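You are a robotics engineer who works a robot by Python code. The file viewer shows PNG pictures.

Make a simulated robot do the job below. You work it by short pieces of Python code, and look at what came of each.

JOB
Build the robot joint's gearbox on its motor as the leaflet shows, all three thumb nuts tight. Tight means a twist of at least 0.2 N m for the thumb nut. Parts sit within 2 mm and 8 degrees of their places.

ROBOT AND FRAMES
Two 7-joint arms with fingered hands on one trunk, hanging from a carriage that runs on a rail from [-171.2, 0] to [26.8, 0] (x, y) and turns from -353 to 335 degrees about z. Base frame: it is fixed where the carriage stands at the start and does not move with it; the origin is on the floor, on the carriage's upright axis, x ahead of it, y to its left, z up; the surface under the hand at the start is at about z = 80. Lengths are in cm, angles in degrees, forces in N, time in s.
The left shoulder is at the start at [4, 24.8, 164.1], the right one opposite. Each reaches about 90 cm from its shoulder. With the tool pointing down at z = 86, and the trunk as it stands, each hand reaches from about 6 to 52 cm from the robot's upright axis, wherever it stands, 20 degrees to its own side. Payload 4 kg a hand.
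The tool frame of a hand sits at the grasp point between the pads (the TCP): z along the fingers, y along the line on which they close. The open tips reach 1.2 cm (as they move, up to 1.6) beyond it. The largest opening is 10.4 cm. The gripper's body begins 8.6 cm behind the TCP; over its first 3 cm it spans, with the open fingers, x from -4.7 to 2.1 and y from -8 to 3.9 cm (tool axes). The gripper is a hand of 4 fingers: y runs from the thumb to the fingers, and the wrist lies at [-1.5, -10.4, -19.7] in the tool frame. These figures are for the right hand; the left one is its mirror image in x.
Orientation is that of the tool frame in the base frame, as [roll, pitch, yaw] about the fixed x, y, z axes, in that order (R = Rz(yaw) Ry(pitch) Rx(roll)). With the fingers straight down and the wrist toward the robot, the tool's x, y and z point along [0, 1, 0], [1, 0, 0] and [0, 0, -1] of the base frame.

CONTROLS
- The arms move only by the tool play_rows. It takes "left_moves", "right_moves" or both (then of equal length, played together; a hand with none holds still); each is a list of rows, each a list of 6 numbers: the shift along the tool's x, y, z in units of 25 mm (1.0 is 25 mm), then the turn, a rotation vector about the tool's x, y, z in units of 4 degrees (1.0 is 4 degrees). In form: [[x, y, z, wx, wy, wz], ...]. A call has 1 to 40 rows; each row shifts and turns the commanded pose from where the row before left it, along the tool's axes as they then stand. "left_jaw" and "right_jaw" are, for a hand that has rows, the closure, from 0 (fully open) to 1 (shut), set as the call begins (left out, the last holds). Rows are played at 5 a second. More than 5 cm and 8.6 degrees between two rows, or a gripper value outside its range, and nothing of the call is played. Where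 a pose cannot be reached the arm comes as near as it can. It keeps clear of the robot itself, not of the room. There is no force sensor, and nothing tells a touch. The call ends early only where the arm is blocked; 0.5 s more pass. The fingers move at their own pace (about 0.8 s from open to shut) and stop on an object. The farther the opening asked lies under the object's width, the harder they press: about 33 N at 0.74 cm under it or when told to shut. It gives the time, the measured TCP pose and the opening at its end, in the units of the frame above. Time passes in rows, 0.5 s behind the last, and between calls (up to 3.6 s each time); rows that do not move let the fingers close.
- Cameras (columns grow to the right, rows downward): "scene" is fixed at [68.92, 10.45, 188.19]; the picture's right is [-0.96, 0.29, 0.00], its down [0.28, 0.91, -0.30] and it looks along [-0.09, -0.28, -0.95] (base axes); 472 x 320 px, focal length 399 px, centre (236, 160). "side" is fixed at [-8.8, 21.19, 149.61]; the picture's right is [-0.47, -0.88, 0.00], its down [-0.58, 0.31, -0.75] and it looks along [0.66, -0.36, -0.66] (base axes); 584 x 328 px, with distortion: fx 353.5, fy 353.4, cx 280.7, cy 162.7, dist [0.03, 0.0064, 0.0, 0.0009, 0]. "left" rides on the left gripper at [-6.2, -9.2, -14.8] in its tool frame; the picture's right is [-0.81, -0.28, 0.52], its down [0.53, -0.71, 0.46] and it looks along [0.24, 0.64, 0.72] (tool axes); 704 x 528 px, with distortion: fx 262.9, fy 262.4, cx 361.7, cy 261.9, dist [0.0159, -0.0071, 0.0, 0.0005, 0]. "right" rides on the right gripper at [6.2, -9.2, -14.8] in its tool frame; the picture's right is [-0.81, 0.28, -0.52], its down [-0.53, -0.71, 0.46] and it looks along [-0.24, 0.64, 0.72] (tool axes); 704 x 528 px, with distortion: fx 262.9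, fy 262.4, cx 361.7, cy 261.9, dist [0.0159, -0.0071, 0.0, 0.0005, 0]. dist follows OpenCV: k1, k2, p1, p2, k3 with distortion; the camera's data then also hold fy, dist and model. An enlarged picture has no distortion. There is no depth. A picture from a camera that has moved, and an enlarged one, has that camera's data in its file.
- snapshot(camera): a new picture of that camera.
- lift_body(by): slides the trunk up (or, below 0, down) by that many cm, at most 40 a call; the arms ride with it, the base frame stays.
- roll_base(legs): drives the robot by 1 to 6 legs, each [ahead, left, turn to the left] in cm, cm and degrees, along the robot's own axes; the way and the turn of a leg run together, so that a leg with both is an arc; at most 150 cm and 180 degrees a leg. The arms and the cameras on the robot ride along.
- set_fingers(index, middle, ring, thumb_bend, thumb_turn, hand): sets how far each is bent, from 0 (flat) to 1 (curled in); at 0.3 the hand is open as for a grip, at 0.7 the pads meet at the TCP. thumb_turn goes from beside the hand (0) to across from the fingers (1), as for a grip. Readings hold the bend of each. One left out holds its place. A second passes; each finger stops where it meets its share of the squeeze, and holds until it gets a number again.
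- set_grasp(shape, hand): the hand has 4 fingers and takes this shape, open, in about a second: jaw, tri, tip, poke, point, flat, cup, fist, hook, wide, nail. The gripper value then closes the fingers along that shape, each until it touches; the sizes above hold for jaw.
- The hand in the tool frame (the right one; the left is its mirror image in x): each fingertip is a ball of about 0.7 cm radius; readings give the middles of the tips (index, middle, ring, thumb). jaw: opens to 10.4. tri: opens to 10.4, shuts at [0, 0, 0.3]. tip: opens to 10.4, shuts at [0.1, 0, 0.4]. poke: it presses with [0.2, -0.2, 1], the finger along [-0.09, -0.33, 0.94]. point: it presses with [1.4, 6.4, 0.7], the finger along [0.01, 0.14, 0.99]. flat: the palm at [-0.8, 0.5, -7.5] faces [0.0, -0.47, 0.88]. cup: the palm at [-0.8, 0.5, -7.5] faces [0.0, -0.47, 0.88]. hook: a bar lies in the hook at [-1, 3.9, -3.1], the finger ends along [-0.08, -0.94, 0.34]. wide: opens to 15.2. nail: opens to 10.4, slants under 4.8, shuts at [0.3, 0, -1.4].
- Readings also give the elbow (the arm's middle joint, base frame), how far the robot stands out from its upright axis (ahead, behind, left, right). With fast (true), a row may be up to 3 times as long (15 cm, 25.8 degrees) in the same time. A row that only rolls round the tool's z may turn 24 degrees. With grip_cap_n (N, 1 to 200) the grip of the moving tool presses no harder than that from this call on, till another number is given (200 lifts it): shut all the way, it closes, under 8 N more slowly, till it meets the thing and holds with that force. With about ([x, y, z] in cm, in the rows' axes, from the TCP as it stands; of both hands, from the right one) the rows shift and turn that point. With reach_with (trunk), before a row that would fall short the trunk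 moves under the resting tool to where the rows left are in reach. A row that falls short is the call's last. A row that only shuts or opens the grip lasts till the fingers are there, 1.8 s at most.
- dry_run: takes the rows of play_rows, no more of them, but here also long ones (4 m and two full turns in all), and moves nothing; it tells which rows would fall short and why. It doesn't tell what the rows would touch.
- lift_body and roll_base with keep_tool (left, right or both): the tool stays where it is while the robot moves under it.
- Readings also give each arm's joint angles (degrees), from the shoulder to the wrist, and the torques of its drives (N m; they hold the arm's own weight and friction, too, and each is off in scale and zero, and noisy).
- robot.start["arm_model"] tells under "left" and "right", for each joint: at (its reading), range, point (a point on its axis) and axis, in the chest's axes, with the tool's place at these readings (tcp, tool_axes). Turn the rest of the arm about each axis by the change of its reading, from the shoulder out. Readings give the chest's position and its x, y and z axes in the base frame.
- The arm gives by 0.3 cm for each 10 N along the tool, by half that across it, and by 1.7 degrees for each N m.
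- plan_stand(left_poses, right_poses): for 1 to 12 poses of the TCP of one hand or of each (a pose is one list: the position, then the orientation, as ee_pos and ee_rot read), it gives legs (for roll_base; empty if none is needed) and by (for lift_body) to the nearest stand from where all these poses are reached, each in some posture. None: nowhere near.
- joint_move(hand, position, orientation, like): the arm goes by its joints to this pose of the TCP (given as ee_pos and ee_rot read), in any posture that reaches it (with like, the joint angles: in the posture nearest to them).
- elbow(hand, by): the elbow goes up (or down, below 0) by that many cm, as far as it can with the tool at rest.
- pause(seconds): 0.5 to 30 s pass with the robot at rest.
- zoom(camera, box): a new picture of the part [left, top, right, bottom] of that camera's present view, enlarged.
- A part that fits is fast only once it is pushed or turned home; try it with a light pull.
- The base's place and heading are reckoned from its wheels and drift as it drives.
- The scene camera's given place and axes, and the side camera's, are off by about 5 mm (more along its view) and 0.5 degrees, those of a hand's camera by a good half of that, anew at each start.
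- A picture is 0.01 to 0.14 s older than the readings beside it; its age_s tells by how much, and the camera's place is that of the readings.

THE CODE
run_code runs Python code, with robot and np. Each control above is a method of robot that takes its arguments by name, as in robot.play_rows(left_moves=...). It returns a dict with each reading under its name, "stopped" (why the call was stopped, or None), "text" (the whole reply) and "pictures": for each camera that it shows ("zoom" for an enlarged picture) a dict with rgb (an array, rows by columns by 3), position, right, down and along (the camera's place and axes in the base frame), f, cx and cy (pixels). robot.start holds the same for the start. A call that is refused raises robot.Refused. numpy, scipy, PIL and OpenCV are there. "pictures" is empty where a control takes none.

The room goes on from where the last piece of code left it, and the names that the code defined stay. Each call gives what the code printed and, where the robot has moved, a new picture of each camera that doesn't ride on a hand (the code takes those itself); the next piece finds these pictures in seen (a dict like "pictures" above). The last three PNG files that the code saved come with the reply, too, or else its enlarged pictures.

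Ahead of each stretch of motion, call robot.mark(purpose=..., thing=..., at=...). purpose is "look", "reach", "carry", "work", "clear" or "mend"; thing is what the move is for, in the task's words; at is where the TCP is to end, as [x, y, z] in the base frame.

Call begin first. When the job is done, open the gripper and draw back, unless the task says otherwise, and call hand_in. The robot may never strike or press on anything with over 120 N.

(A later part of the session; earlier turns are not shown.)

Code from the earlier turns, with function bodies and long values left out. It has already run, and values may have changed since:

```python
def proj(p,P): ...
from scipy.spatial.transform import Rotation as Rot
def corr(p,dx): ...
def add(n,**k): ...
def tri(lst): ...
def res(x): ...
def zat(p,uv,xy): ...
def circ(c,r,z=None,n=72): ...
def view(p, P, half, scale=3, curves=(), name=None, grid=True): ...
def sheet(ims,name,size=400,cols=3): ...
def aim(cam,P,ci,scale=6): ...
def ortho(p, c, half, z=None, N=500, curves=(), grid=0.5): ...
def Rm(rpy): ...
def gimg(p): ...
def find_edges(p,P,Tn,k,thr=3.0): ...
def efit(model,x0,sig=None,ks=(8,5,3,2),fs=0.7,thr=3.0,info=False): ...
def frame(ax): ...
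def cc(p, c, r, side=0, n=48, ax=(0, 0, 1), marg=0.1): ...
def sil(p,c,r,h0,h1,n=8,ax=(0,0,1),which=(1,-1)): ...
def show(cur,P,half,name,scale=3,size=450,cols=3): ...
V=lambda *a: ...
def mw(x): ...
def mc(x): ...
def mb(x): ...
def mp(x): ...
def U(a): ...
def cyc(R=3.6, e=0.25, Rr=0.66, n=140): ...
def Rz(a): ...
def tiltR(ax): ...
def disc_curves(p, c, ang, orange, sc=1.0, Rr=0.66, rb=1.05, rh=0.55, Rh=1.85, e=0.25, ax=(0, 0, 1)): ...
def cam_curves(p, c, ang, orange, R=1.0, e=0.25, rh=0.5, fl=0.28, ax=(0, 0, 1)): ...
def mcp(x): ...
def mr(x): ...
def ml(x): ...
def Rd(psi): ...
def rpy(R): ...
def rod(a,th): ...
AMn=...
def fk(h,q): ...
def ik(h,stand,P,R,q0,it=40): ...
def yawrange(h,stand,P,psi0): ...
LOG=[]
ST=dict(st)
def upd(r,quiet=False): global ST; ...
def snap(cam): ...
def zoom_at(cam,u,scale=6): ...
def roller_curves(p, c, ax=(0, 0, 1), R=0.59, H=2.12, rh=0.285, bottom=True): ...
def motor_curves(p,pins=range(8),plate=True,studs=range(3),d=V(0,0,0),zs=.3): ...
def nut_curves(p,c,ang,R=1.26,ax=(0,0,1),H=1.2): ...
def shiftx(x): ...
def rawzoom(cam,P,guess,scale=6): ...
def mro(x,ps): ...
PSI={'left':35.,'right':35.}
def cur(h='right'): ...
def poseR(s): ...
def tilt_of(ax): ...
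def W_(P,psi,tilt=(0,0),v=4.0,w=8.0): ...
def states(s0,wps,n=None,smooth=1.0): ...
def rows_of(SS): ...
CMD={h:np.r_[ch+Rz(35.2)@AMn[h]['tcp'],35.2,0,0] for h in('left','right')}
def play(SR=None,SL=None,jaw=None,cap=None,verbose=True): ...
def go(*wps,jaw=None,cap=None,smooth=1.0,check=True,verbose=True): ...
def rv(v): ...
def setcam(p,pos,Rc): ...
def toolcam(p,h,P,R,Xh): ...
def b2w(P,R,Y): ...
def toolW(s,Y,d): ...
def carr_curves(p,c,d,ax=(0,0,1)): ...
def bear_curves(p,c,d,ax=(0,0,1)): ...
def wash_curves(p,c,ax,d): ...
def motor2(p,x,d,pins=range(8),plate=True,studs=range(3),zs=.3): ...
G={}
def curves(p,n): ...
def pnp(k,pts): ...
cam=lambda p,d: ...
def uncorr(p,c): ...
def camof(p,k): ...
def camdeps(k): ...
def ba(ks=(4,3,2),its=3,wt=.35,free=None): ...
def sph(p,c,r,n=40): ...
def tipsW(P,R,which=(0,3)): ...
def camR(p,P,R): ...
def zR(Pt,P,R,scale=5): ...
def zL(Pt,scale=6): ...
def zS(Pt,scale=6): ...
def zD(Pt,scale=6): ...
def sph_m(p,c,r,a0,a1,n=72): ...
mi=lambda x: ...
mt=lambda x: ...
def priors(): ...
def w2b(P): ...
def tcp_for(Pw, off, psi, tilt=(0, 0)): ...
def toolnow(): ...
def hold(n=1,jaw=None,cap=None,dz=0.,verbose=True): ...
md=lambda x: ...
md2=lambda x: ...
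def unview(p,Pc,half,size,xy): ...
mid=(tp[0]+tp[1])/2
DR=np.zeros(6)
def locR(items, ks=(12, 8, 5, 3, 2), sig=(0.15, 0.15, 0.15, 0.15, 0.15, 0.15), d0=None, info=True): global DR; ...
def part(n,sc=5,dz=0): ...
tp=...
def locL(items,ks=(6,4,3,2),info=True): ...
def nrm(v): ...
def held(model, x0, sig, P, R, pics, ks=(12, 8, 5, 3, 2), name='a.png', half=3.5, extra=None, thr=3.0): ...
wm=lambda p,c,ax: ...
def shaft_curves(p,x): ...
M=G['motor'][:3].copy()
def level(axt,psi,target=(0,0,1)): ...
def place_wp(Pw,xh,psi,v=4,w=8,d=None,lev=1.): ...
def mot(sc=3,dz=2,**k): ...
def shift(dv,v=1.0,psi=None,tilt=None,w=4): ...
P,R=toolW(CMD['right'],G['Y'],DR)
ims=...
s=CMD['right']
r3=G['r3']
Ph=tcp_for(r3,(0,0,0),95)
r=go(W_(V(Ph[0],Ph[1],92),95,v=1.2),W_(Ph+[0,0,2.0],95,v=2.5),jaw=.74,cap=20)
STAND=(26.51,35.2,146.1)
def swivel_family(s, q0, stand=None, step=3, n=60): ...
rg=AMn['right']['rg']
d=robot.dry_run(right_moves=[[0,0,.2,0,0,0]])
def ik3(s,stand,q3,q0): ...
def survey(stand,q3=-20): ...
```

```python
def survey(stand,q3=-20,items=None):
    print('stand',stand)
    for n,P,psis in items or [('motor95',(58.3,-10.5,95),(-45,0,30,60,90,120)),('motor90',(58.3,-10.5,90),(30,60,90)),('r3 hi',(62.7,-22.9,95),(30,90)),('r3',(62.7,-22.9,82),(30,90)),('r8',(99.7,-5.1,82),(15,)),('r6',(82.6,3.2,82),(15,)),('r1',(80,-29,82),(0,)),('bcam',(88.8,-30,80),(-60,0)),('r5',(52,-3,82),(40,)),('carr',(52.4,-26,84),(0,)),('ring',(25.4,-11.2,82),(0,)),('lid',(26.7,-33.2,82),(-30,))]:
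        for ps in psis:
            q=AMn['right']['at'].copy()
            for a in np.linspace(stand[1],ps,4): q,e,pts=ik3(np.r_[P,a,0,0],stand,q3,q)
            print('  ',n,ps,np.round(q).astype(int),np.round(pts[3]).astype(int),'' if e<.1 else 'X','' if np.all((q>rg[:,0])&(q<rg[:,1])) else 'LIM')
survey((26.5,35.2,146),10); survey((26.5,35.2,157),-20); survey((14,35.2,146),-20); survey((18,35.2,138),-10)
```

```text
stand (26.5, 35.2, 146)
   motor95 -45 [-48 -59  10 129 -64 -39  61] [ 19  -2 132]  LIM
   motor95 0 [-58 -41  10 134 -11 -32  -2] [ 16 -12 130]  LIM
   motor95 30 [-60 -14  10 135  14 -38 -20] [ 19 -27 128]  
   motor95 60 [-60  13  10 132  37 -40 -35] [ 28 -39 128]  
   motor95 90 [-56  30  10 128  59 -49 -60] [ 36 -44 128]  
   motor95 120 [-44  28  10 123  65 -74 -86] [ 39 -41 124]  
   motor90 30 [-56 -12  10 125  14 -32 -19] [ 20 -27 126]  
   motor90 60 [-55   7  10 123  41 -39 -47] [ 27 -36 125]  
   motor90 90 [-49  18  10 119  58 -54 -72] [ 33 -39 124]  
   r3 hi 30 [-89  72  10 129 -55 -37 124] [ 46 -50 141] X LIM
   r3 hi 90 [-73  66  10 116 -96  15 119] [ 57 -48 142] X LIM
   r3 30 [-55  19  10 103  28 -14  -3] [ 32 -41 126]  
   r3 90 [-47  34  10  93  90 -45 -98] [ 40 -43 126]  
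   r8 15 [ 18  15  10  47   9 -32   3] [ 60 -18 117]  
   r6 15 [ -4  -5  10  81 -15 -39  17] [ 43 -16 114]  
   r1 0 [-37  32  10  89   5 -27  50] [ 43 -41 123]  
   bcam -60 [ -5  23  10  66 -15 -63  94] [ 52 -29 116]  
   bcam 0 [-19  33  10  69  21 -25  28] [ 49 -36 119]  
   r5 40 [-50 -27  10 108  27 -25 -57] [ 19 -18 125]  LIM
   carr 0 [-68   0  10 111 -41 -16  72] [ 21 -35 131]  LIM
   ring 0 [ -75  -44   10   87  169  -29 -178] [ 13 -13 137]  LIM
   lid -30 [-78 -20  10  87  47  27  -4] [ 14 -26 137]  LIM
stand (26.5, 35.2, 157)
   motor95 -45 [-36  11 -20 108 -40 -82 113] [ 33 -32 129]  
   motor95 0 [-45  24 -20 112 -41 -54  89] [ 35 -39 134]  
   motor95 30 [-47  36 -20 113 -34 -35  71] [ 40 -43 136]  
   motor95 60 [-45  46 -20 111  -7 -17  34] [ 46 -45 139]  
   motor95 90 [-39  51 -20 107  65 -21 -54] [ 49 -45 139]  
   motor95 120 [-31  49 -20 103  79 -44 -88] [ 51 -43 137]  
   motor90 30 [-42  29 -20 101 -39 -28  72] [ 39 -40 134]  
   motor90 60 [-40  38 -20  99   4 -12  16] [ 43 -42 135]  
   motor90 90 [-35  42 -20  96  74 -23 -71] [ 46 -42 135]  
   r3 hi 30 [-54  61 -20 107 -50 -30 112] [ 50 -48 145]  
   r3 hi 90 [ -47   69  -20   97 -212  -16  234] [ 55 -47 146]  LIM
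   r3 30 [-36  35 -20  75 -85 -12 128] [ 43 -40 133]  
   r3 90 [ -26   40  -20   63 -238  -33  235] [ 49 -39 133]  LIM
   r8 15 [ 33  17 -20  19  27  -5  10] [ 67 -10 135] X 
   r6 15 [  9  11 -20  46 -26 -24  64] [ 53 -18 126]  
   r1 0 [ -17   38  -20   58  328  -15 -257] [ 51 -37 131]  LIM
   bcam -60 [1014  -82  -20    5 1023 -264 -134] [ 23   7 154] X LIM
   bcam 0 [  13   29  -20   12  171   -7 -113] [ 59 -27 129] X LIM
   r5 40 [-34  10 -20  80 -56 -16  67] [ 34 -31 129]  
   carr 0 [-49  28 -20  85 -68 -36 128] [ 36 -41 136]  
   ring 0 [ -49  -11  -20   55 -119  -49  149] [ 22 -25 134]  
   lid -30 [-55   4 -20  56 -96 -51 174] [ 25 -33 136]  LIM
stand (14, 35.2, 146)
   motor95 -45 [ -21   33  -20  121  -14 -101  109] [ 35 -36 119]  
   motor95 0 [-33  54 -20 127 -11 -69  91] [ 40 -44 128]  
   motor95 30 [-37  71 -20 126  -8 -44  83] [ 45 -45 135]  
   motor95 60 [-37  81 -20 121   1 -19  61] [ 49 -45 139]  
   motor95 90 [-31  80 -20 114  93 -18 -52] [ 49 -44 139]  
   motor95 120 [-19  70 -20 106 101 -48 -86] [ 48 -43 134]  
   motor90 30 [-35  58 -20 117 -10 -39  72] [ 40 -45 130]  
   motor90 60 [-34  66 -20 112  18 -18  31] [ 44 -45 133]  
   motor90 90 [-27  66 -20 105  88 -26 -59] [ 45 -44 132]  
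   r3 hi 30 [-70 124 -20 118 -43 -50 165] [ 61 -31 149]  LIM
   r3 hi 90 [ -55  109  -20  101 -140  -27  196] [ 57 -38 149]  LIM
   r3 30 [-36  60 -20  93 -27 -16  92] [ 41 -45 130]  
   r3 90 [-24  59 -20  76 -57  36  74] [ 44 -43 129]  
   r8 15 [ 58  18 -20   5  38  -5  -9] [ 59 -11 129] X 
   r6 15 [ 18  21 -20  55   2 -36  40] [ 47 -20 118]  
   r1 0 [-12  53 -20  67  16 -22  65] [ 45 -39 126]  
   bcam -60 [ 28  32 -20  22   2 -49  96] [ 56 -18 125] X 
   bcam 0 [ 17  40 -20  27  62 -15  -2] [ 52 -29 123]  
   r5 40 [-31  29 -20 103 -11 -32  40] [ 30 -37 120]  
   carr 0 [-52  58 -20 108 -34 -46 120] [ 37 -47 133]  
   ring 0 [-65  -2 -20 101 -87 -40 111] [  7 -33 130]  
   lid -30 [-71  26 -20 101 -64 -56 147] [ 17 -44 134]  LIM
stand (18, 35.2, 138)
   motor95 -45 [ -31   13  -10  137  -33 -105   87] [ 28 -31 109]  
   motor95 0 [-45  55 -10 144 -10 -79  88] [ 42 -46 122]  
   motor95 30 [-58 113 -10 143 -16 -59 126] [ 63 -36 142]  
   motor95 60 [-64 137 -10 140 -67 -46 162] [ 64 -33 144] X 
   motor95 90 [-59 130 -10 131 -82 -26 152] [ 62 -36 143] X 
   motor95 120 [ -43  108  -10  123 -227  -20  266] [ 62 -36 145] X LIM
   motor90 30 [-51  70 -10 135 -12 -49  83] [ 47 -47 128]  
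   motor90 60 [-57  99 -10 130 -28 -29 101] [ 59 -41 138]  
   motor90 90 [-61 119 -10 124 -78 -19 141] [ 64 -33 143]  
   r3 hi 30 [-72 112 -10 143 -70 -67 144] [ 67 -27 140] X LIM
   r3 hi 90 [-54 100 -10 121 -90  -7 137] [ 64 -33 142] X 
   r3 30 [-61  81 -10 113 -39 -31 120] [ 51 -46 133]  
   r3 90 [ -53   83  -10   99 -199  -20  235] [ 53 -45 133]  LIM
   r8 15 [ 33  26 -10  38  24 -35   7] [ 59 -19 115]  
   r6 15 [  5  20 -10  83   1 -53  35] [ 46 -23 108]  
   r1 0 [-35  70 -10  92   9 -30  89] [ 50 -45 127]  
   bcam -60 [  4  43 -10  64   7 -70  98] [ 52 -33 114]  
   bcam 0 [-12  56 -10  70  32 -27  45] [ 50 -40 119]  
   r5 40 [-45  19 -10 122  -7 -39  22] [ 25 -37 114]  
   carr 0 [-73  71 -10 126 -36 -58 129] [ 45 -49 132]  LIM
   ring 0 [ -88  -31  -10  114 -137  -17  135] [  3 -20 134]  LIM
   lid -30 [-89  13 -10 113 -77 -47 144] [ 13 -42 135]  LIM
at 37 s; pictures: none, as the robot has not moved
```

```python
def fkW(q,stand=None):
    stand=stand or STAND; p,Rq,pts,axs=fk('right',q); Rc=Rz(stand[1]); c=V(stand[0],0,stand[2]); return c+Rc@p,Rc@Rq,c+pts@Rc.T
def leaf_d(P): return (P[1]+31.9)*.867+(P[2]-80.5)*.498
q0=np.array(ST['right_joint angles'])
for tgt,ps,q3 in[((71.4,-15.5,96),100,-20),((71.4,-15.5,96),75,-10),((71.4,-15.5,98),105,-25)]:
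    q1,e,pts=ik3(np.r_[tgt,ps,0,0],STAND,q3,[-30,65,-20,100,90,-30,-70]); print(tgt,ps,np.round(q1),e)
    for t in np.linspace(0,1,9):
        p,Rq,pts=fkW(q0+(q1-q0)*t); print('   tcp',np.round(p,1),'tilt',np.round(np.degrees(np.arccos(-Rq[2,2]))),'wrist',np.round(pts[5]),'elbow',np.round(pts[3]),'leaf',np.round(leaf_d(p),1))
```

```text
(71.4, -15.5, 96) 100 [ -37.   93.  -20.  110.  144.  -18. -104.] 0.0166440774287788
   tcp [ 62.6 -23.1  94.9] tilt 0.0 wrist [ 65. -33. 115.] elbow [ 59. -47. 147.] leaf 14.8
   tcp [ 64.6 -23.3  95.4] tilt 2.0 wrist [ 67. -33. 115.] elbow [ 60. -46. 147.] leaf 14.9
   tcp [ 66.2 -22.8  95.7] tilt 3.0 wrist [ 69. -32. 116.] elbow [ 61. -46. 148.] leaf 15.4
   tcp [ 67.6 -21.9  95.9] tilt 3.0 wrist [ 70. -31. 116.] elbow [ 62. -45. 148.] leaf 16.3
   tcp [ 68.6 -20.7  96. ] tilt 3.0 wrist [ 71. -30. 116.] elbow [ 63. -44. 147.] leaf 17.5
   tcp [ 69.4 -19.2  96. ] tilt 2.0 wrist [ 72. -29. 116.] elbow [ 64. -44. 147.] leaf 18.7
   tcp [ 70.1 -17.8  96. ] tilt 1.0 wrist [ 73. -27. 116.] elbow [ 65. -43. 146.] leaf 19.9
   tcp [ 70.7 -16.5  96. ] tilt 1.0 wrist [ 74. -26. 116.] elbow [ 65. -43. 145.] leaf 21.0
   tcp [ 71.4 -15.5  96. ] tilt 0.0 wrist [ 75. -26. 116.] elbow [ 65. -43. 145.] leaf 21.9
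(71.4, -15.5, 96) 75 [-66. 117. -10. 117.  99.  26. -26.] 2.62152630941934
   tcp [ 62.6 -23.1  94.9] tilt 0.0 wrist [ 65. -33. 115.] elbow [ 59. -47. 147.] leaf 14.8
   tcp [ 64.6 -27.5  95.1] tilt 8.0 wrist [ 66. -35. 116.] elbow [ 59. -47. 149.] leaf 11.1
   tcp [ 67.2 -31.   96. ] tilt 15.0 wrist [ 67. -36. 118.] elbow [ 60. -46. 151.] leaf 8.5
   tcp [ 70.1 -32.9  97. ] tilt 20.0 wrist [ 68. -36. 119.] elbow [ 62. -45. 153.] leaf 7.4
   tcp [ 72.9 -32.8  97.9] tilt 22.0 wrist [ 70. -36. 120.] elbow [ 64. -43. 154.] leaf 7.9
   tcp [ 75.  -30.5  98.2] tilt 21.0 wrist [ 71. -34. 120.] elbow [ 66. -41. 154.] leaf 10.1
   tcp [ 75.6 -26.1  97.7] tilt 17.0 wrist [ 72. -31. 119.] elbow [ 68. -38. 154.] leaf 13.6
   tcp [ 74.1 -20.2  96.7] tilt 9.0 wrist [ 71. -28. 117.] elbow [ 71. -36. 152.] leaf 18.2
   tcp [ 70.2 -13.4  95.7] tilt 2.0 wrist [ 70. -25. 115.] elbow [ 72. -34. 149.] leaf 23.6
(71.4, -15.5, 98) 105 [ -32.   98.  -25.  112.  149.  -21. -110.] 0.0002558033512274772
   tcp [ 62.6 -23.1  94.9] tilt 0.0 wrist [ 65. -33. 115.] elbow [ 59. -47. 147.] leaf 14.8
   tcp [ 64.5 -23.4  95.6] tilt 2.0 wrist [ 67. -33. 116.] elbow [ 60. -46. 148.] leaf 14.9
   tcp [ 66.2 -23.2  96.2] tilt 2.0 wrist [ 69. -33. 116.] elbow [ 61. -46. 148.] leaf 15.4
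   tcp [ 67.7 -22.6  96.7] tilt 3.0 wrist [ 70. -32. 117.] elbow [ 62. -45. 149.] leaf 16.2
   tcp [ 68.9 -21.6  97.1] tilt 3.0 wrist [ 72. -31. 117.] elbow [ 63. -44. 149.] leaf 17.2
   tcp [ 69.8 -20.3  97.5] tilt 3.0 wrist [ 73. -29. 118.] elbow [ 64. -44. 149.] leaf 18.5
   tcp [ 70.5 -18.8  97.7] tilt 2.0 wrist [ 74. -28. 118.] elbow [ 65. -43. 148.] leaf 19.9
   tcp [ 71.  -17.1  97.9] tilt 1.0 wrist [ 75. -27. 118.] elbow [ 65. -43. 148.] leaf 21.4
   tcp [ 71.4 -15.5  98. ] tilt 0.0 wrist [ 76. -25. 118.] elbow [ 66. -42. 147.] leaf 22.9
at 37 s; pictures: none, as the robot has not moved
```

```python
for tgt,ps,q3 in[((71.4,-15.5,94),75,5),((71.4,-15.5,94),75,15),((71.4,-15.5,94),95,5)]:
    q1,e,pts=ik3(np.r_[tgt,ps,0,0],STAND,q3,[-40,40,5,105,70,-40,-60]); print(tgt,ps,np.round(q1),e)
    for t in np.linspace(0,1,9):
        p,Rq,pts=fkW(q0+(q1-q0)*t); print('   tcp',np.round(p,1),'tilt',np.round(np.degrees(np.arccos(-Rq[2,2]))),'wrist',np.round(pts[5]),'elbow',np.round(pts[3]),'leaf',np.round(leaf_d(p),1))
```

```text
(71.4, -15.5, 94) 75 [-62.  80.   5. 113.  85.  -7. -37.] 0.01327230587982851
   tcp [ 62.6 -23.1  94.9] tilt 0.0 wrist [ 65. -33. 115.] elbow [ 59. -47. 147.] leaf 14.8
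   tcp [ 64.1 -22.5  94.9] tilt 3.0 wrist [ 67. -32. 115.] elbow [ 61. -46. 147.] leaf 15.3
   tcp [ 65.1 -20.9  94.6] tilt 4.0 wrist [ 68. -30. 115.] elbow [ 63. -45. 146.] leaf 16.6
   tcp [ 65.7 -18.7  94.2] tilt 4.0 wrist [ 69. -27. 115.] elbow [ 64. -44. 145.] leaf 18.3
   tcp [ 66.  -16.4  93.7] tilt 3.0 wrist [ 69. -25. 114.] elbow [ 64. -44. 144.] leaf 20.0
   tcp [ 66.5 -14.5  93.4] tilt 3.0 wrist [ 69. -24. 113.] elbow [ 64. -44. 142.] leaf 21.5
   tcp [ 67.5 -13.5  93.3] tilt 2.0 wrist [ 69. -24. 113.] elbow [ 63. -44. 141.] leaf 22.4
   tcp [ 69.1 -13.7  93.5] tilt 1.0 wrist [ 70. -24. 113.] elbow [ 61. -45. 140.] leaf 22.2
   tcp [ 71.4 -15.5  94. ] tilt 0.0 wrist [ 70. -26. 114.] elbow [ 60. -46. 141.] leaf 20.9
(71.4, -15.5, 94) 75 [-49.  44.  15. 113.  74. -41. -52.] 0.007934707696001828
   tcp [ 62.6 -23.1  94.9] tilt 0.0 wrist [ 65. -33. 115.] elbow [ 59. -47. 147.] leaf 14.8
   tcp [ 63.4 -17.4  95.4] tilt 3.0 wrist [ 68. -28. 114.] elbow [ 62. -45. 145.] leaf 20.0
   tcp [ 62.4 -10.9  95.7] tilt 8.0 wrist [ 69. -22. 114.] elbow [ 65. -43. 142.] leaf 25.8
   tcp [60.9 -4.9 96.2] tilt 13.0 wrist [ 69. -17. 113.] elbow [ 65. -42. 138.] leaf 31.3
   tcp [60.1 -0.1 97. ] tilt 17.0 wrist [ 69. -13. 113.] elbow [ 64. -41. 134.] leaf 35.7
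   tcp [61.1  2.3 97.4] tilt 18.0 wrist [ 69. -12. 113.] elbow [ 61. -41. 131.] leaf 38.1
   tcp [64.   1.3 97. ] tilt 16.0 wrist [ 69. -13. 113.] elbow [ 56. -42. 128.] leaf 37.0
   tcp [68.  -4.3 95.6] tilt 10.0 wrist [ 70. -18. 113.] elbow [ 51. -44. 127.] leaf 31.4
   tcp [ 71.4 -15.5  94. ] tilt 0.0 wrist [ 70. -26. 114.] elbow [ 45. -46. 129.] leaf 20.9
(71.4, -15.5, 94) 95 [-48.  65.   5. 108.  99. -35. -75.] 0.01680897519875325
   tcp [ 62.6 -23.1  94.9] tilt 0.0 wrist [ 65. -33. 115.] elbow [ 59. -47. 147.] leaf 14.8
   tcp [ 64.3 -20.2  95.3] tilt 1.0 wrist [ 68. -30. 115.] elbow [ 62. -46. 146.] leaf 17.5
   tcp [ 64.8 -16.5  95.3] tilt 3.0 wrist [ 70. -27. 114.] elbow [ 63. -44. 145.] leaf 20.8
   tcp [ 64.7 -12.7  95.2] tilt 6.0 wrist [ 71. -24. 114.] elbow [ 64. -43. 142.] leaf 24.0
   tcp [64.6 -9.5 95.1] tilt 8.0 wrist [ 71. -21. 113.] elbow [ 64. -43. 140.] leaf 26.7
   tcp [65.1 -7.6 95. ] tilt 9.0 wrist [ 72. -19. 113.] elbow [ 63. -43. 138.] leaf 28.3
   tcp [66.4 -7.6 94.7] tilt 8.0 wrist [ 72. -20. 113.] elbow [ 61. -44. 136.] leaf 28.2
   tcp [ 68.6 -10.1  94.3] tilt 6.0 wrist [ 73. -22. 113.] elbow [ 58. -45. 135.] leaf 25.8
   tcp [ 71.4 -15.5  94. ] tilt 0.0 wrist [ 74. -26. 114.] elbow [ 55. -47. 135.] leaf 20.9
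at 37 s; pictures: none, as the robot has not moved
```

```python
r4=G['r4']; Ph=tcp_for(r4,(0,0,0),85); s=np.r_[Ph[0],Ph[1],95.5,85,0,0]
q1,e,pts=ik3(s,STAND,11,[-45,50,11,110,80,-40,-60]); print(np.round(q1),np.round(pts[3]))
print([np.round(fkW(q0+(q1-q0)*t)[0],0).tolist() for t in np.linspace(0,1,6)])
robot.mark(purpose='mend',thing='roller',at=list(s[:3]))
r=upd(robot.joint_move(hand='right',position=[float(v) for v in s[:3]],orientation=[float(v) for v in rpy(poseR(s))],like=[float(v) for v in q1]))
CMD['right']=s.copy(); PSI['right']=85
print(r['text'])
```

```text
[-55.  65.  11. 113.  91. -29. -59.] [ 57. -47. 139.]
[[63.0, -23.0, 95.0], [64.0, -18.0, 95.0], [64.0, -11.0, 95.0], [64.0, -7.0, 95.0], [66.0, -7.0, 95.0], [71.0, -15.0, 95.0]]
clock: 42.3
left_ee_pos: [64.89, 24.04, 91.39]
left_ee_rot: [179.6, -0.1, 5.1]
left_gripper_width: 10.36
left_shape: jaw
left_bend: [0.3, 0.3, 0.3, 0.3, 0.97]
left_fingertips: [[-0.53, 5.7, 0.3], [1.05, 5.85, 0.35], [2.81, 5.94, 0.01], [-0.11, -5.92, 0.22]]
left_joint angles: [47.5, 11.8, -77.9, 58.1, 92.6, -63.6, -88.1]
left_joint torques: [17.11, -2.85, 6.35, 4.75, 0.56, 0.07, 0.11]
left_elbow: [33.06, 39.79, 124.57]
right_ee_pos: [71.47, -15.55, 95.47]
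right_ee_rot: [180.0, 0.0, 175.1]
right_gripper_width: 10.02
right_shape: tri
right_bend: [0.31, 0.3, 0.95, 0.32, 0.97]
right_fingertips: [[0.88, 5.8, 0.32], [-0.82, 5.92, 0.42], [-2.49, -0.73, -5.58], [-0.01, -5.92, 0.17]]
right_joint angles: [-55.5, 62.8, 12.9, 113.4, 90.9, -31.0, -60.5]
right_joint torques: [1.36, 7.51, 5.05, 3.98, 0.2, 0.34, 0.03]
right_elbow: [52.49, -47.36, 135.73]
trunk travel left (down, up): [-58.3, 18.0]
robot x, y, heading: [26.62, 0.18, 35.2]
stands out: [57.8, 13.5, 36.3, 61.6]
chest position: [26.46, -0.04, 145.99]
chest axes: [[0.8173, 0.5762, 0.0001], [-0.5762, 0.8173, 0.0], [-0.0001, -0.0001, 1.0]]
at 42 s; pictures: scene, side
```

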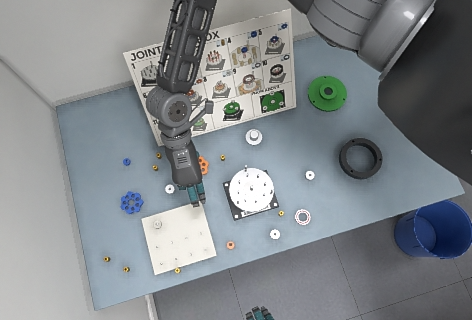

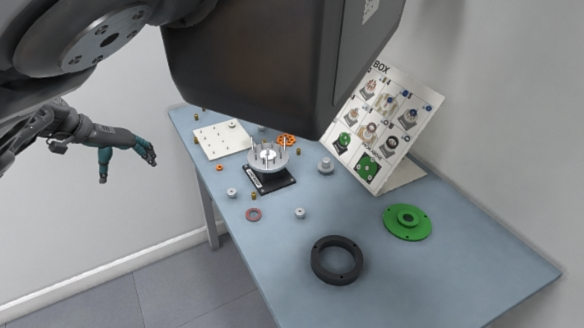

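```python
robot.mark(purpose='reach',thing='roller',at=list(Ph))
r=go(W_(Ph+[0,0,1.7],85,v=3),jaw=.76,cap=20)
print(r['right_fingertips'],r['right_bend'])
P,R=locR([mot(3,1),part('r4',6),part('r5'),part('odisc',4),part('ocam')]); tp=tipsW(P,R,(0,1,3)); mid=P+R@V(0,0,.4)
print('roller top in tool',R.T@(G['r4']-P))
ims=[]
for p in(zR(mid,P,R,3),zL(mid),zD(mid),zS(mid)): ims+=show(curves(p,'r4')+[sph(p,t,.7) for t in tp],mid-[0,0,1],4.5,None,size=600)
sheet(ims,'a.png',600,2)
```

```text
t 44.0 cmd [ 71.4  -15.56  83.83  85.     0.     0.  ] err [-0.14  0.03 -0.06  0.2   0.   -0.  ] w 2.64 tips [0.85, 1.58, 0.34] [-0.05, -1.61, 0.23] q [-32.3, 50.2, -8.5, 92.2, 92.3, -32.4, -77.4] elb [51.09, -43.17, 126.5] chest z 145.99
[[0.85, 1.58, 0.34], [-0.93, 1.65, 0.28], [-2.49, -0.73, -5.58], [-0.05, -1.61, 0.23]] [0.64, 0.64, 0.96, 0.6, 1.0]
  n 618 of 717 med 0.26 inl 0.93 sd [0.002 0.002 0.004 0.015 0.016 0.009]
DR [-0.191 -0.031  0.02   0.074 -0.06   0.104]
roller top in tool [-0.18621434  0.04485132  1.72029804]
at 44 s; pictures: scene, side, a.png
```

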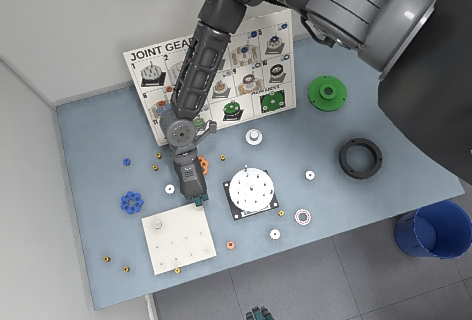

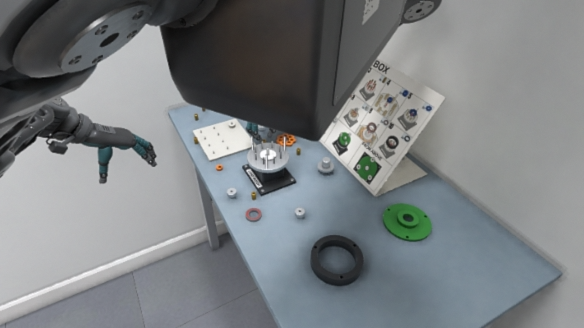

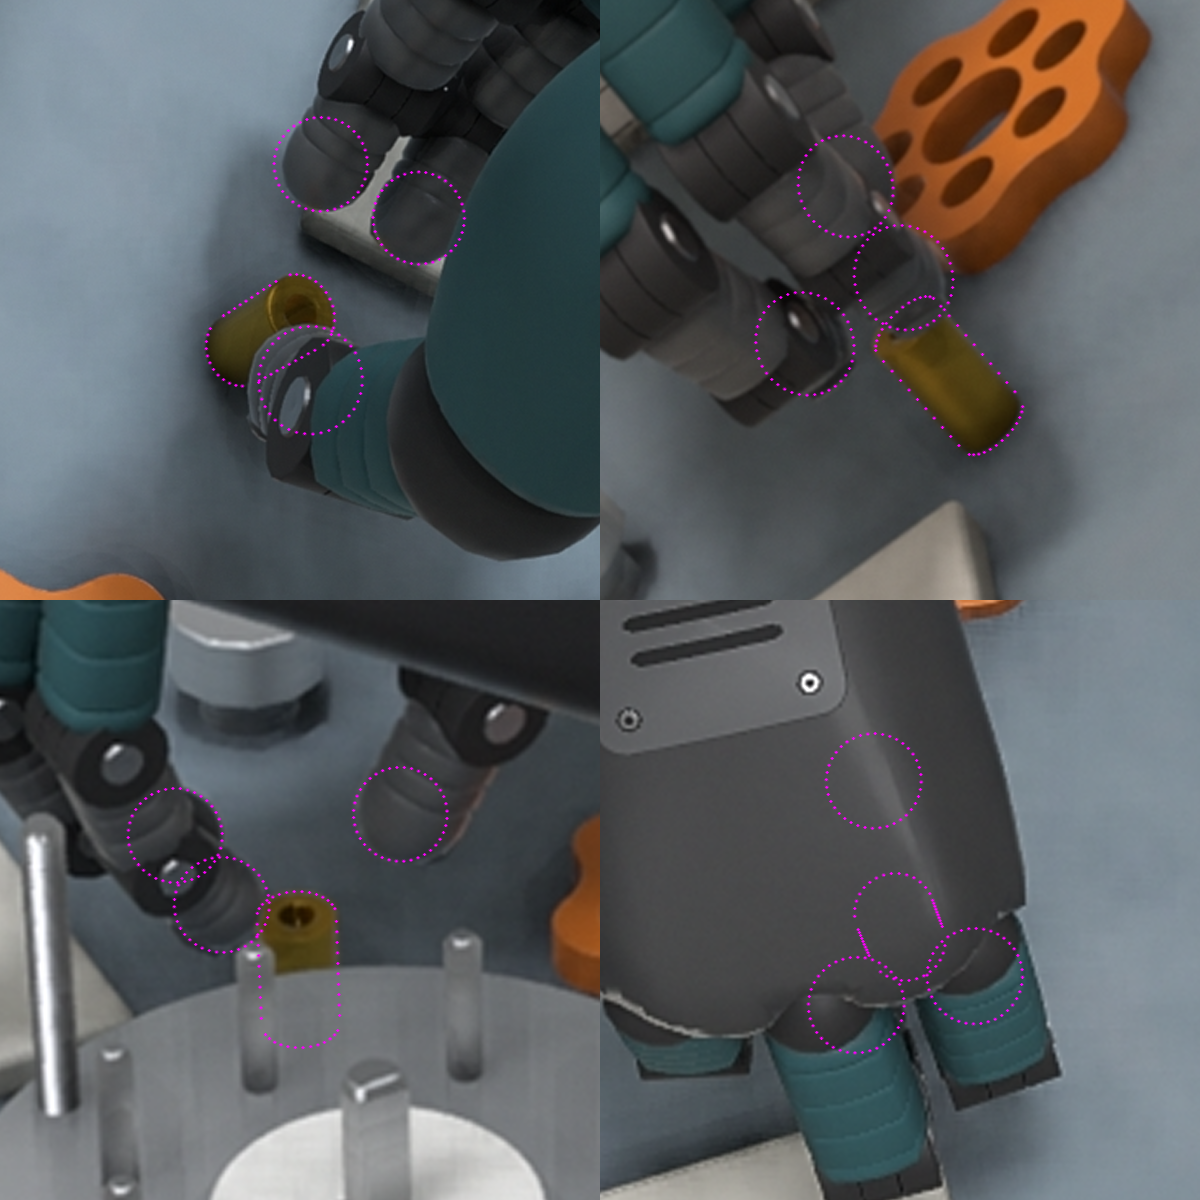

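```python
OFFR=V(-.04,.2,-.3)
Pg=tcp_for(G['r4'],OFFR,85)-DR[:3]
r=go(W_(Pg+[0,0,1.4],85,v=.7),W_(Pg,85,v=.8),smooth=.7)
r=hold(1,jaw=1.0,cap=4); print(r['right_fingertips'])
robot.mark(purpose='carry',thing='roller',at=list(M+3.6*U(135)+[0,0,3]))
r=go(shift([0,0,3],v=1.2)); print(r['right_fingertips'])
P,R=locR([mot(3,1),part('r5'),part('odisc',4),part('ocam')],d0=DR); tp=tipsW(P,R,(0,1,3)); c_=P+R@V(0,.2,.7)
locL([part('motor',6,2),part('r5',6),part('bear',6),part('n3',6),part('ocam',6)])
def rm_(p,c,ax): return roller_curves(p,c,ax,R=G['d_r'][0],H=G['d_r'][1])
pics_=[zR(c_,P,R,5),zL(c_),zD(c_)]
xh,c,ax=held(rm_,[*OFFR,0,0],[.3,.3,.3,.15,.15],P,R,pics_,half=2.5,extra=[sph(p,t,.66,16) for t in tp for p in pics_])
```

```text
t 45.3 cmd [ 71.53 -15.73  81.81  85.     0.     0.  ] err [ 0.04  0.08  0.05  0.2  -0.01 -0.1 ] w 2.45 tips [0.88, 1.93, 0.33] [-0.03, -2.05, 0.28] q [-29.1, 47.2, -9.8, 87.3, 93.2, -33.5, -81.6] elb [51.05, -41.75, 125.16] chest z 145.99
t 46.8 cmd [ 71.53 -15.73  81.81  85.     0.     0.  ] err [ 0.02  0.04  0.06  0.2   0.   -0.  ] w 0.45 tips [0.87, 0.77, 0.43] [0.07, -1.08, 0.25] q [-29.2, 47.3, -9.8, 87.3, 93.2, -33.5, -81.5] elb [50.75, -41.77, 124.91] chest z 145.99
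[[0.87, 0.77, 0.43], [-0.91, 0.79, 0.29], [-2.47, -0.75, -5.67], [0.07, -1.08, 0.25]]
t 48.3 cmd [ 71.53 -15.73  84.81  85.     0.     0.  ] err [ 0.05  0.11  0.02  0.2  -0.11 -0.09] w 0.22 tips [0.87, 0.78, 0.42] [0.07, -1.08, 0.25] q [-33.5, 51.3, -7.2, 93.8, 92.1, -32.6, -75.9] elb [51.44, -43.61, 126.92] chest z 145.99
[[0.87, 0.78, 0.42], [-0.94, 0.81, 0.43], [-2.48, -0.59, -6.06], [0.07, -1.08, 0.25]]
  n 582 of 672 med 0.25 inl 0.96 sd [0.002 0.002 0.004 0.016 0.017 0.01 ]
DR [ 0.053  0.007  0.091 -0.002 -0.173  0.068]
  n 568 of 601 med 0.23 inl 0.94 sd [0.019 0.008 0.017 0.027 0.026 0.031]
L1 [-0.013 -0.066 -0.051 -0.309 -0.149  0.031]
  n 109 of 144 med 0.41 inl 0.86 sd [0.008 0.009 0.007 0.006 0.009]
in tool [ 0.049  0.08  -0.244  0.021  0.052] world [ 71.549 -15.569  85.147] tilt [-1.1   3.08]
at 48 s; pictures: scene, side, a.png
```

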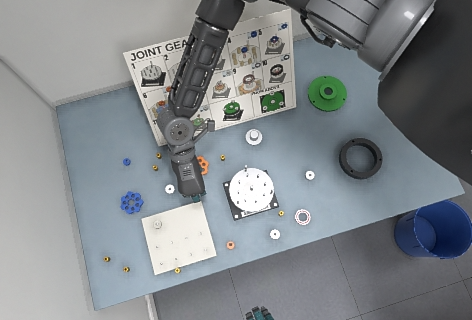

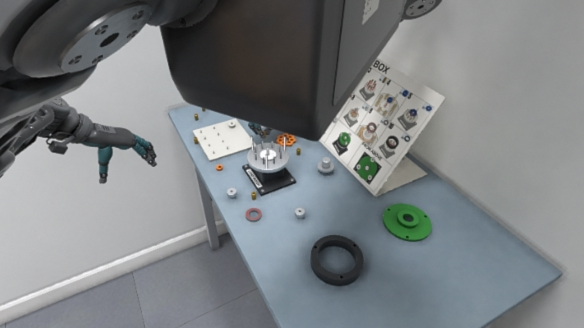

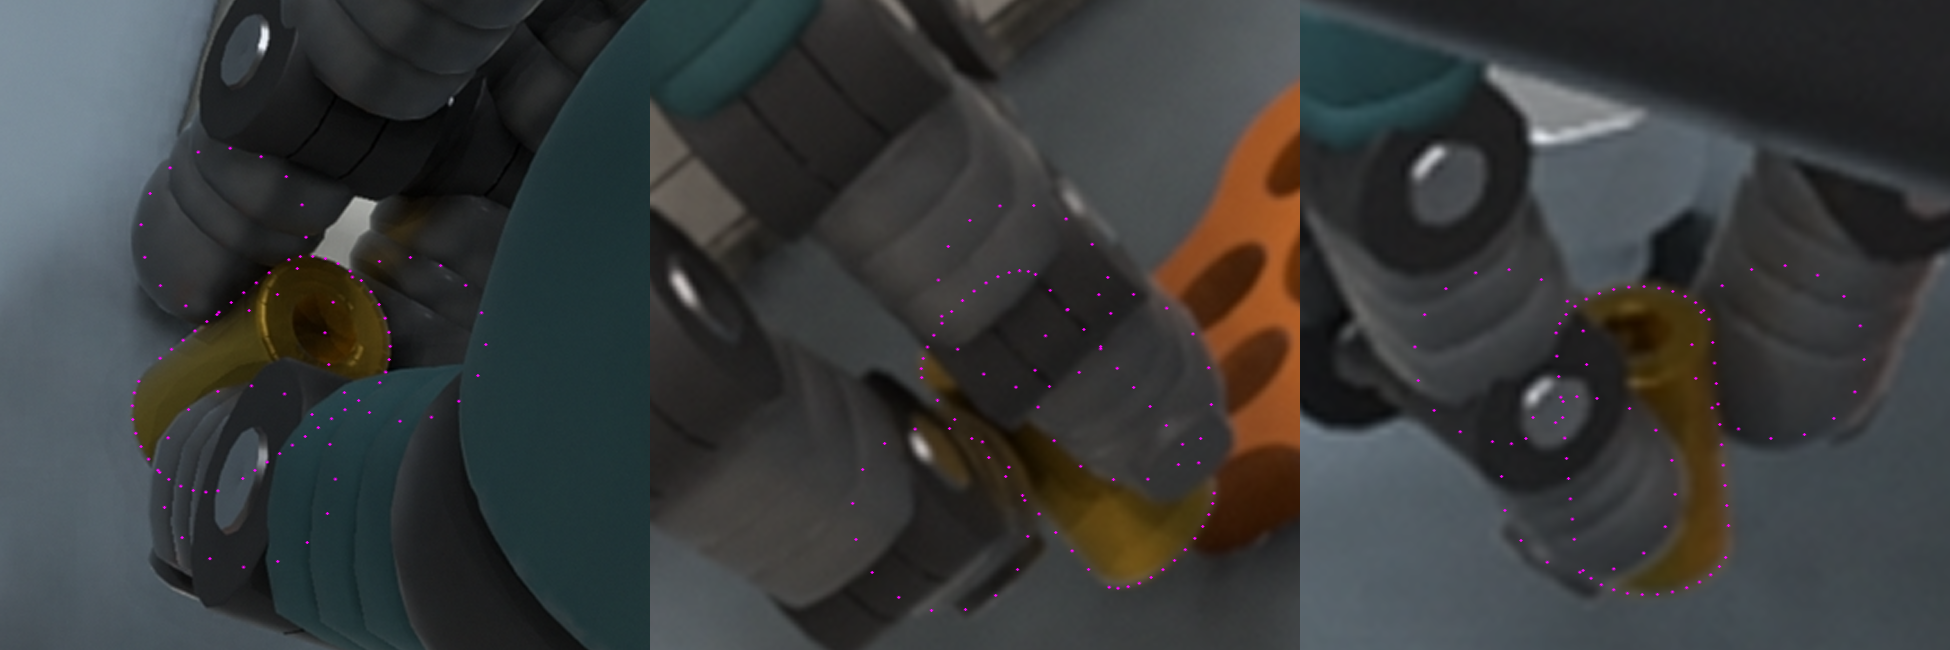

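```python
HR=float(G['d_r'][1])
def pin(a): return G['motor'][:3]+G['d_m'][1]*U(a+G['motor'][3])
PINTOP=2.35
wp=place_wp(pin(135)+[0,0,PINTOP+.45+HR],xh,85,v=1.5)
r=go(W_(V(68,-13.5,93.2),85,v=3.5),W_(V(62,-10.5,94.9),85,wp[0][4:]*.7,v=3.5),W_(V(wp[0][0],wp[0][1],94.7),85,wp[0][4:],v=3),wp)
done_pins=[]
def motor_now(p,plate=True):
    # the motor as far as it is built
    L=motor2(p,G['motor'],G['d_m'],pins=[i for i in range(8) if 45*i not in done_pins],plate=plate)
    for a in done_pins: L+=roller_curves(p,pin(a)+[0,0,HR],R=G['d_r'][0],H=HR)
    return L
def motI(sc=3,dz=1.5): return (M+[0,0,dz],sc,motor_now)
def locD(ks=(4,3,2)):
    pass
def measure_roller(a,x0,name='a.png',others=('r5','n3','bear','n2')):
    locL([motI(6,2)]+[part(n,6) for n in others],info=False)
    P,R=locR([motI(2.5,1)]+[part(n) for n in others],d0=np.zeros(6)); c_=P+R@V(0,.1,.8)
    pics_=[zR(c_,P,R,5),zL(c_),zD(c_)]
    ex=sum([[sil(p,pin(a),G['d_m'][2],.3,2.1,10)] for p in pics_],[])
    x,c,ax=held(rm_,x0,[.2,.2,.2,.1,.1],P,R,pics_,ks=(8,5,3,2),half=3,extra=ex,name=name)
    b=c-ax*HR; print('bottom from pin',np.round(b-pin(a),3)); return x,c,ax,b
xh,c,ax,b=measure_roller(135,xh)
```

```text
t 51.0 cmd [55.79 -8.11 92.19 85.    3.08  0.93] err [ 0.1  -0.    0.1  -0.02 -0.2  -0.18] w 0.27 tips [0.87, 0.78, 0.42] [0.07, -1.08, 0.25] q [-54.0, 46.7, -5.9, 124.6, 50.5, -26.3, -38.3] elb [44.18, -46.63, 130.53] chest z 146.14
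  n 519 of 554 med 0.18 inl 0.94 sd [0.007 0.004 0.008 0.028 0.031 0.017]
DR [-0.026  0.025  0.19  -0.187 -0.164  0.004]
  n 100 of 144 med 0.37 inl 0.85 sd [0.008 0.009 0.006 0.006 0.008]
in tool [ 0.032  0.12  -0.228  0.01   0.09 ] world [55.748 -7.907 92.617] tilt [0.67 2.3 ]
bottom from pin [-0.031 -0.018  2.977]
at 51 s; pictures: scene, side, a.png
```

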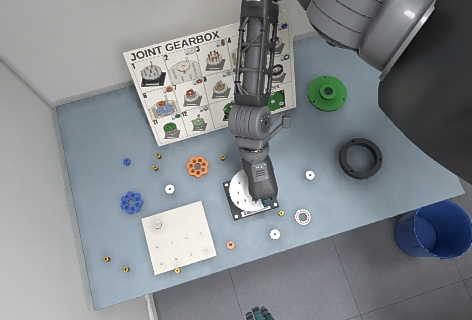

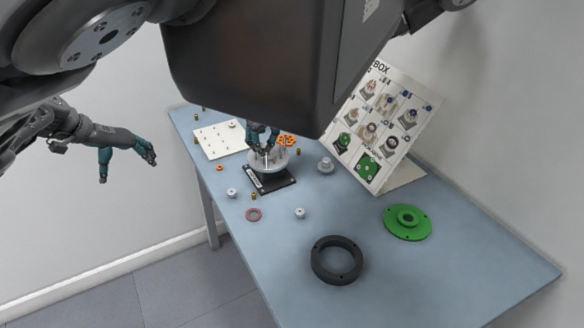

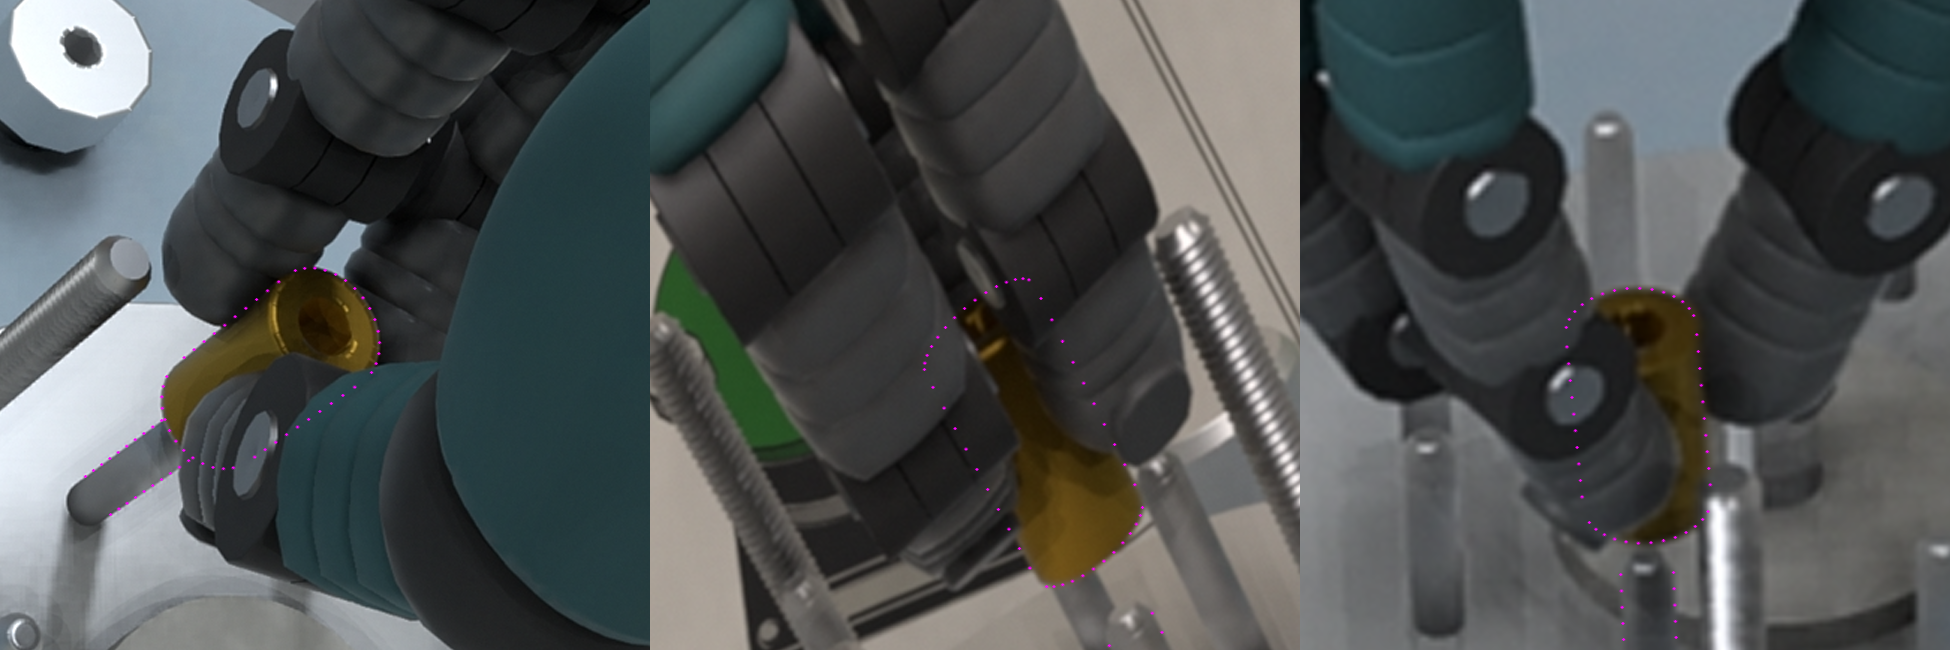

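```python
def insert_roller(a,c,ax,b,depth=1.35):
    e=pin(a)-b; e2=pin(a)-(b+ax*.5); dz=pin(a)[2]+depth-b[2]; d1=pin(a)[2]+PINTOP+.1-b[2]
    r=go(shift([e[0],e[1],d1],v=.5),shift([e2[0],e2[1],dz],v=.45),smooth=.5)
    P,R=toolW(CMD['right'],G['Y'],DR); ims=[]
    for p in(zR(pin(a)+[0,0,2.3],P,R,4),zL(pin(a)+[0,0,2]),zD(pin(a)+[0,0,2])): ims+=show(roller_curves(p,pin(a)+[0,0,depth+HR],R=.594,H=HR),pin(a)+[0,0,2],3,None,size=500)
    return ims
ims=insert_roller(135,c,ax,b)
sheet(ims,'a.png',500,3)
```

```text
t 52.5 cmd [55.81 -8.11 90.57 85.    3.08  0.93] err [-0.03  0.06 -0.02 -0.02 -0.2  -0.18] w 0.25 tips [0.68, 0.74, 0.36] [0.07, -1.08, 0.25] q [-51.5, 46.3, -8.5, 121.4, 51.6, -25.0, -40.1] elb [44.5, -46.36, 129.16] chest z 146.12
at 52 s; pictures: scene, side, a.png
```

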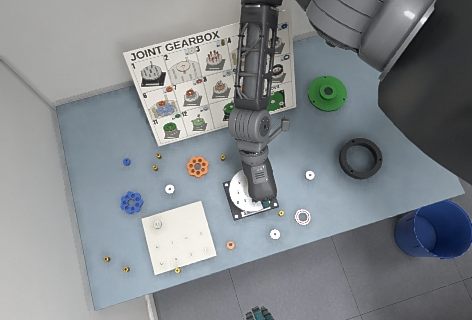

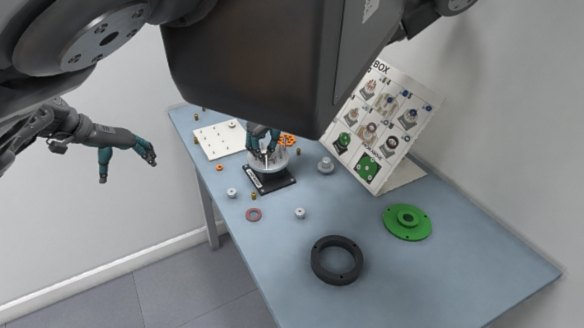

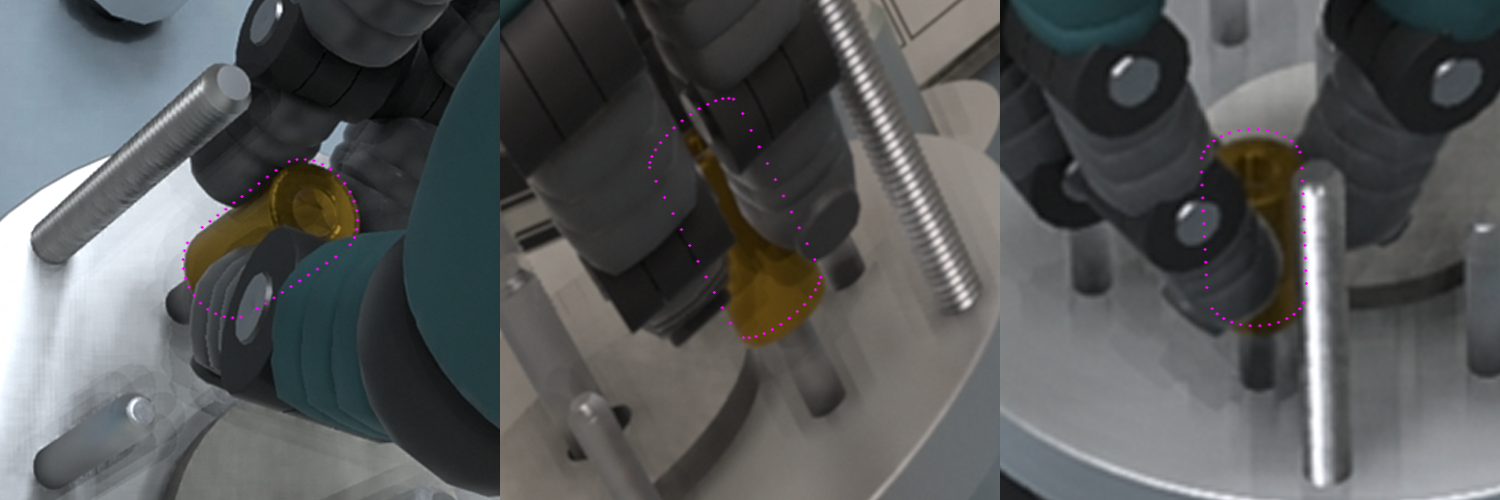

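```python
robot.mark(purpose='clear',thing='roller',at=list(CMD['right'][:3]+[0,0,4]))
r=hold(1,jaw=.83,cap=20)
def check_pin(a,name='a.png'):
    P,R=toolW(CMD['right'],G['Y'],DR); ims=[]
    for p in(zR(pin(a)+[0,0,1.5],P,R,4),zL(pin(a)+[0,0,1.5]),zD(pin(a)+[0,0,1.5])): ims+=show(roller_curves(p,pin(a)+[0,0,HR],R=.594,H=HR),pin(a)+[0,0,1.5],3,None,size=450)
    if name: sheet(ims,name,450,3)
    return ims
check_pin(135); done_pins.append(135)
qs=[]
for L_ in LOG:
    q=np.array(L_['right_joint angles'])
    if not any(np.abs(q-k).max()<3 for k in qs): qs.append(q)
def nullv(q):
    p,Rq,pts,axs=fk('right',q); return np.linalg.svd(np.vstack([np.cross(axs,p-pts).T,30*axs.T]))[2][-1]
for q in qs:
    n=nullv(q); n*=np.sign(n[2]); mid=rg.mean(1); hw=(rg[:,1]-rg[:,0])/2
    print(np.round(q).astype(int),np.round(n,2),'start',round(n@(q-AMn['right']['at']),1),'mid',round(n@(q-mid),1),'midw',round(n@((q-mid)/hw**2)*1e4,1))
```

```text
t 53.7 cmd [55.81 -8.11 90.57 85.    3.08  0.93] err [-0.03  0.06  0.   -0.02 -0.2  -0.18] w 1.76 tips [0.96, 1.72, 0.45] [-0.08, -1.73, 0.32] q [-51.5, 46.3, -8.5, 121.5, 51.5, -25.0, -40.0] elb [44.5, -46.36, 129.16] chest z 146.12
[-19  43  -9 103  22 -41  24] [-0.11 -0.52  0.45  0.    0.1  -0.19 -0.69] start -0.0 mid 6.9 midw 18.4
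[ -8  54 -22  65 112 -68 -98] [-0.21 -0.31  0.67  0.   -0.56 -0.29  0.12] start -71.6 mid -54.3 midw -6.9
[  -4   49  -24   55  109  -69 -102] [-0.18 -0.27  0.68  0.   -0.59 -0.26  0.1 ] start -70.5 mid -58.4 midw -8.8
[  -7   52  -22   61  110  -69 -100] [-0.2  -0.3   0.67  0.   -0.57 -0.28  0.11] start -70.1 mid -55.3 midw -7.2
[ -28   56  -12   79  114  -40 -103] [-0.14 -0.37  0.55  0.   -0.62 -0.32  0.22] start -91.3 mid -74.6 midw -16.5
[-11  52 -21  62 112 -58 -97] [-0.19 -0.3   0.66  0.   -0.59 -0.28  0.13] start -76.8 mid -62.2 midw -10.7
[  -9   49  -22   58  111  -59 -100] [-0.17 -0.28  0.66  0.   -0.6  -0.26  0.12] start -76.0 mid -63.8 midw -11.3
[-31  66 -27 118  66 -33 -55] [-0.47 -0.37  0.65 -0.   -0.03 -0.36 -0.28] start 3.5 mid 45.6 midw 31.3
[-29  64 -28 115  67 -34 -58] [-0.46 -0.37  0.66 -0.   -0.05 -0.37 -0.28] start 2.0 mid 43.3 midw 30.8
[  58  102 -129  117  165  -14 -136] [-0.5  -0.08  0.42 -0.    0.57  0.03 -0.5 ] start 66.3 mid 99.4 midw 25.2
[-56  63  13 113  91 -31 -60] [ 0.3  -0.61  0.09  0.   -0.44 -0.58  0.02] start -58.4 mid -55.2 midw -25.3
[-32  50  -8  92  92 -32 -77] [-0.11 -0.49  0.53  0.   -0.51 -0.46  0.03] start -44.6 mid -23.6 midw 5.8
[-29  47 -10  87  93 -34 -82] [-0.12 -0.46  0.55  0.   -0.53 -0.44  0.04] start -46.6 mid -27.2 midw 5.4
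[-54  47  -6 125  50 -26 -38] [-0.07 -0.5   0.28  0.    0.31 -0.36 -0.67] start 46.8 mid 64.7 midw 37.1
[-52  46  -8 121  52 -25 -40] [-0.1  -0.48  0.31  0.    0.31 -0.35 -0.66] start 47.9 mid 67.2 midw 38.6
at 54 s; pictures: scene, side, a.png
```

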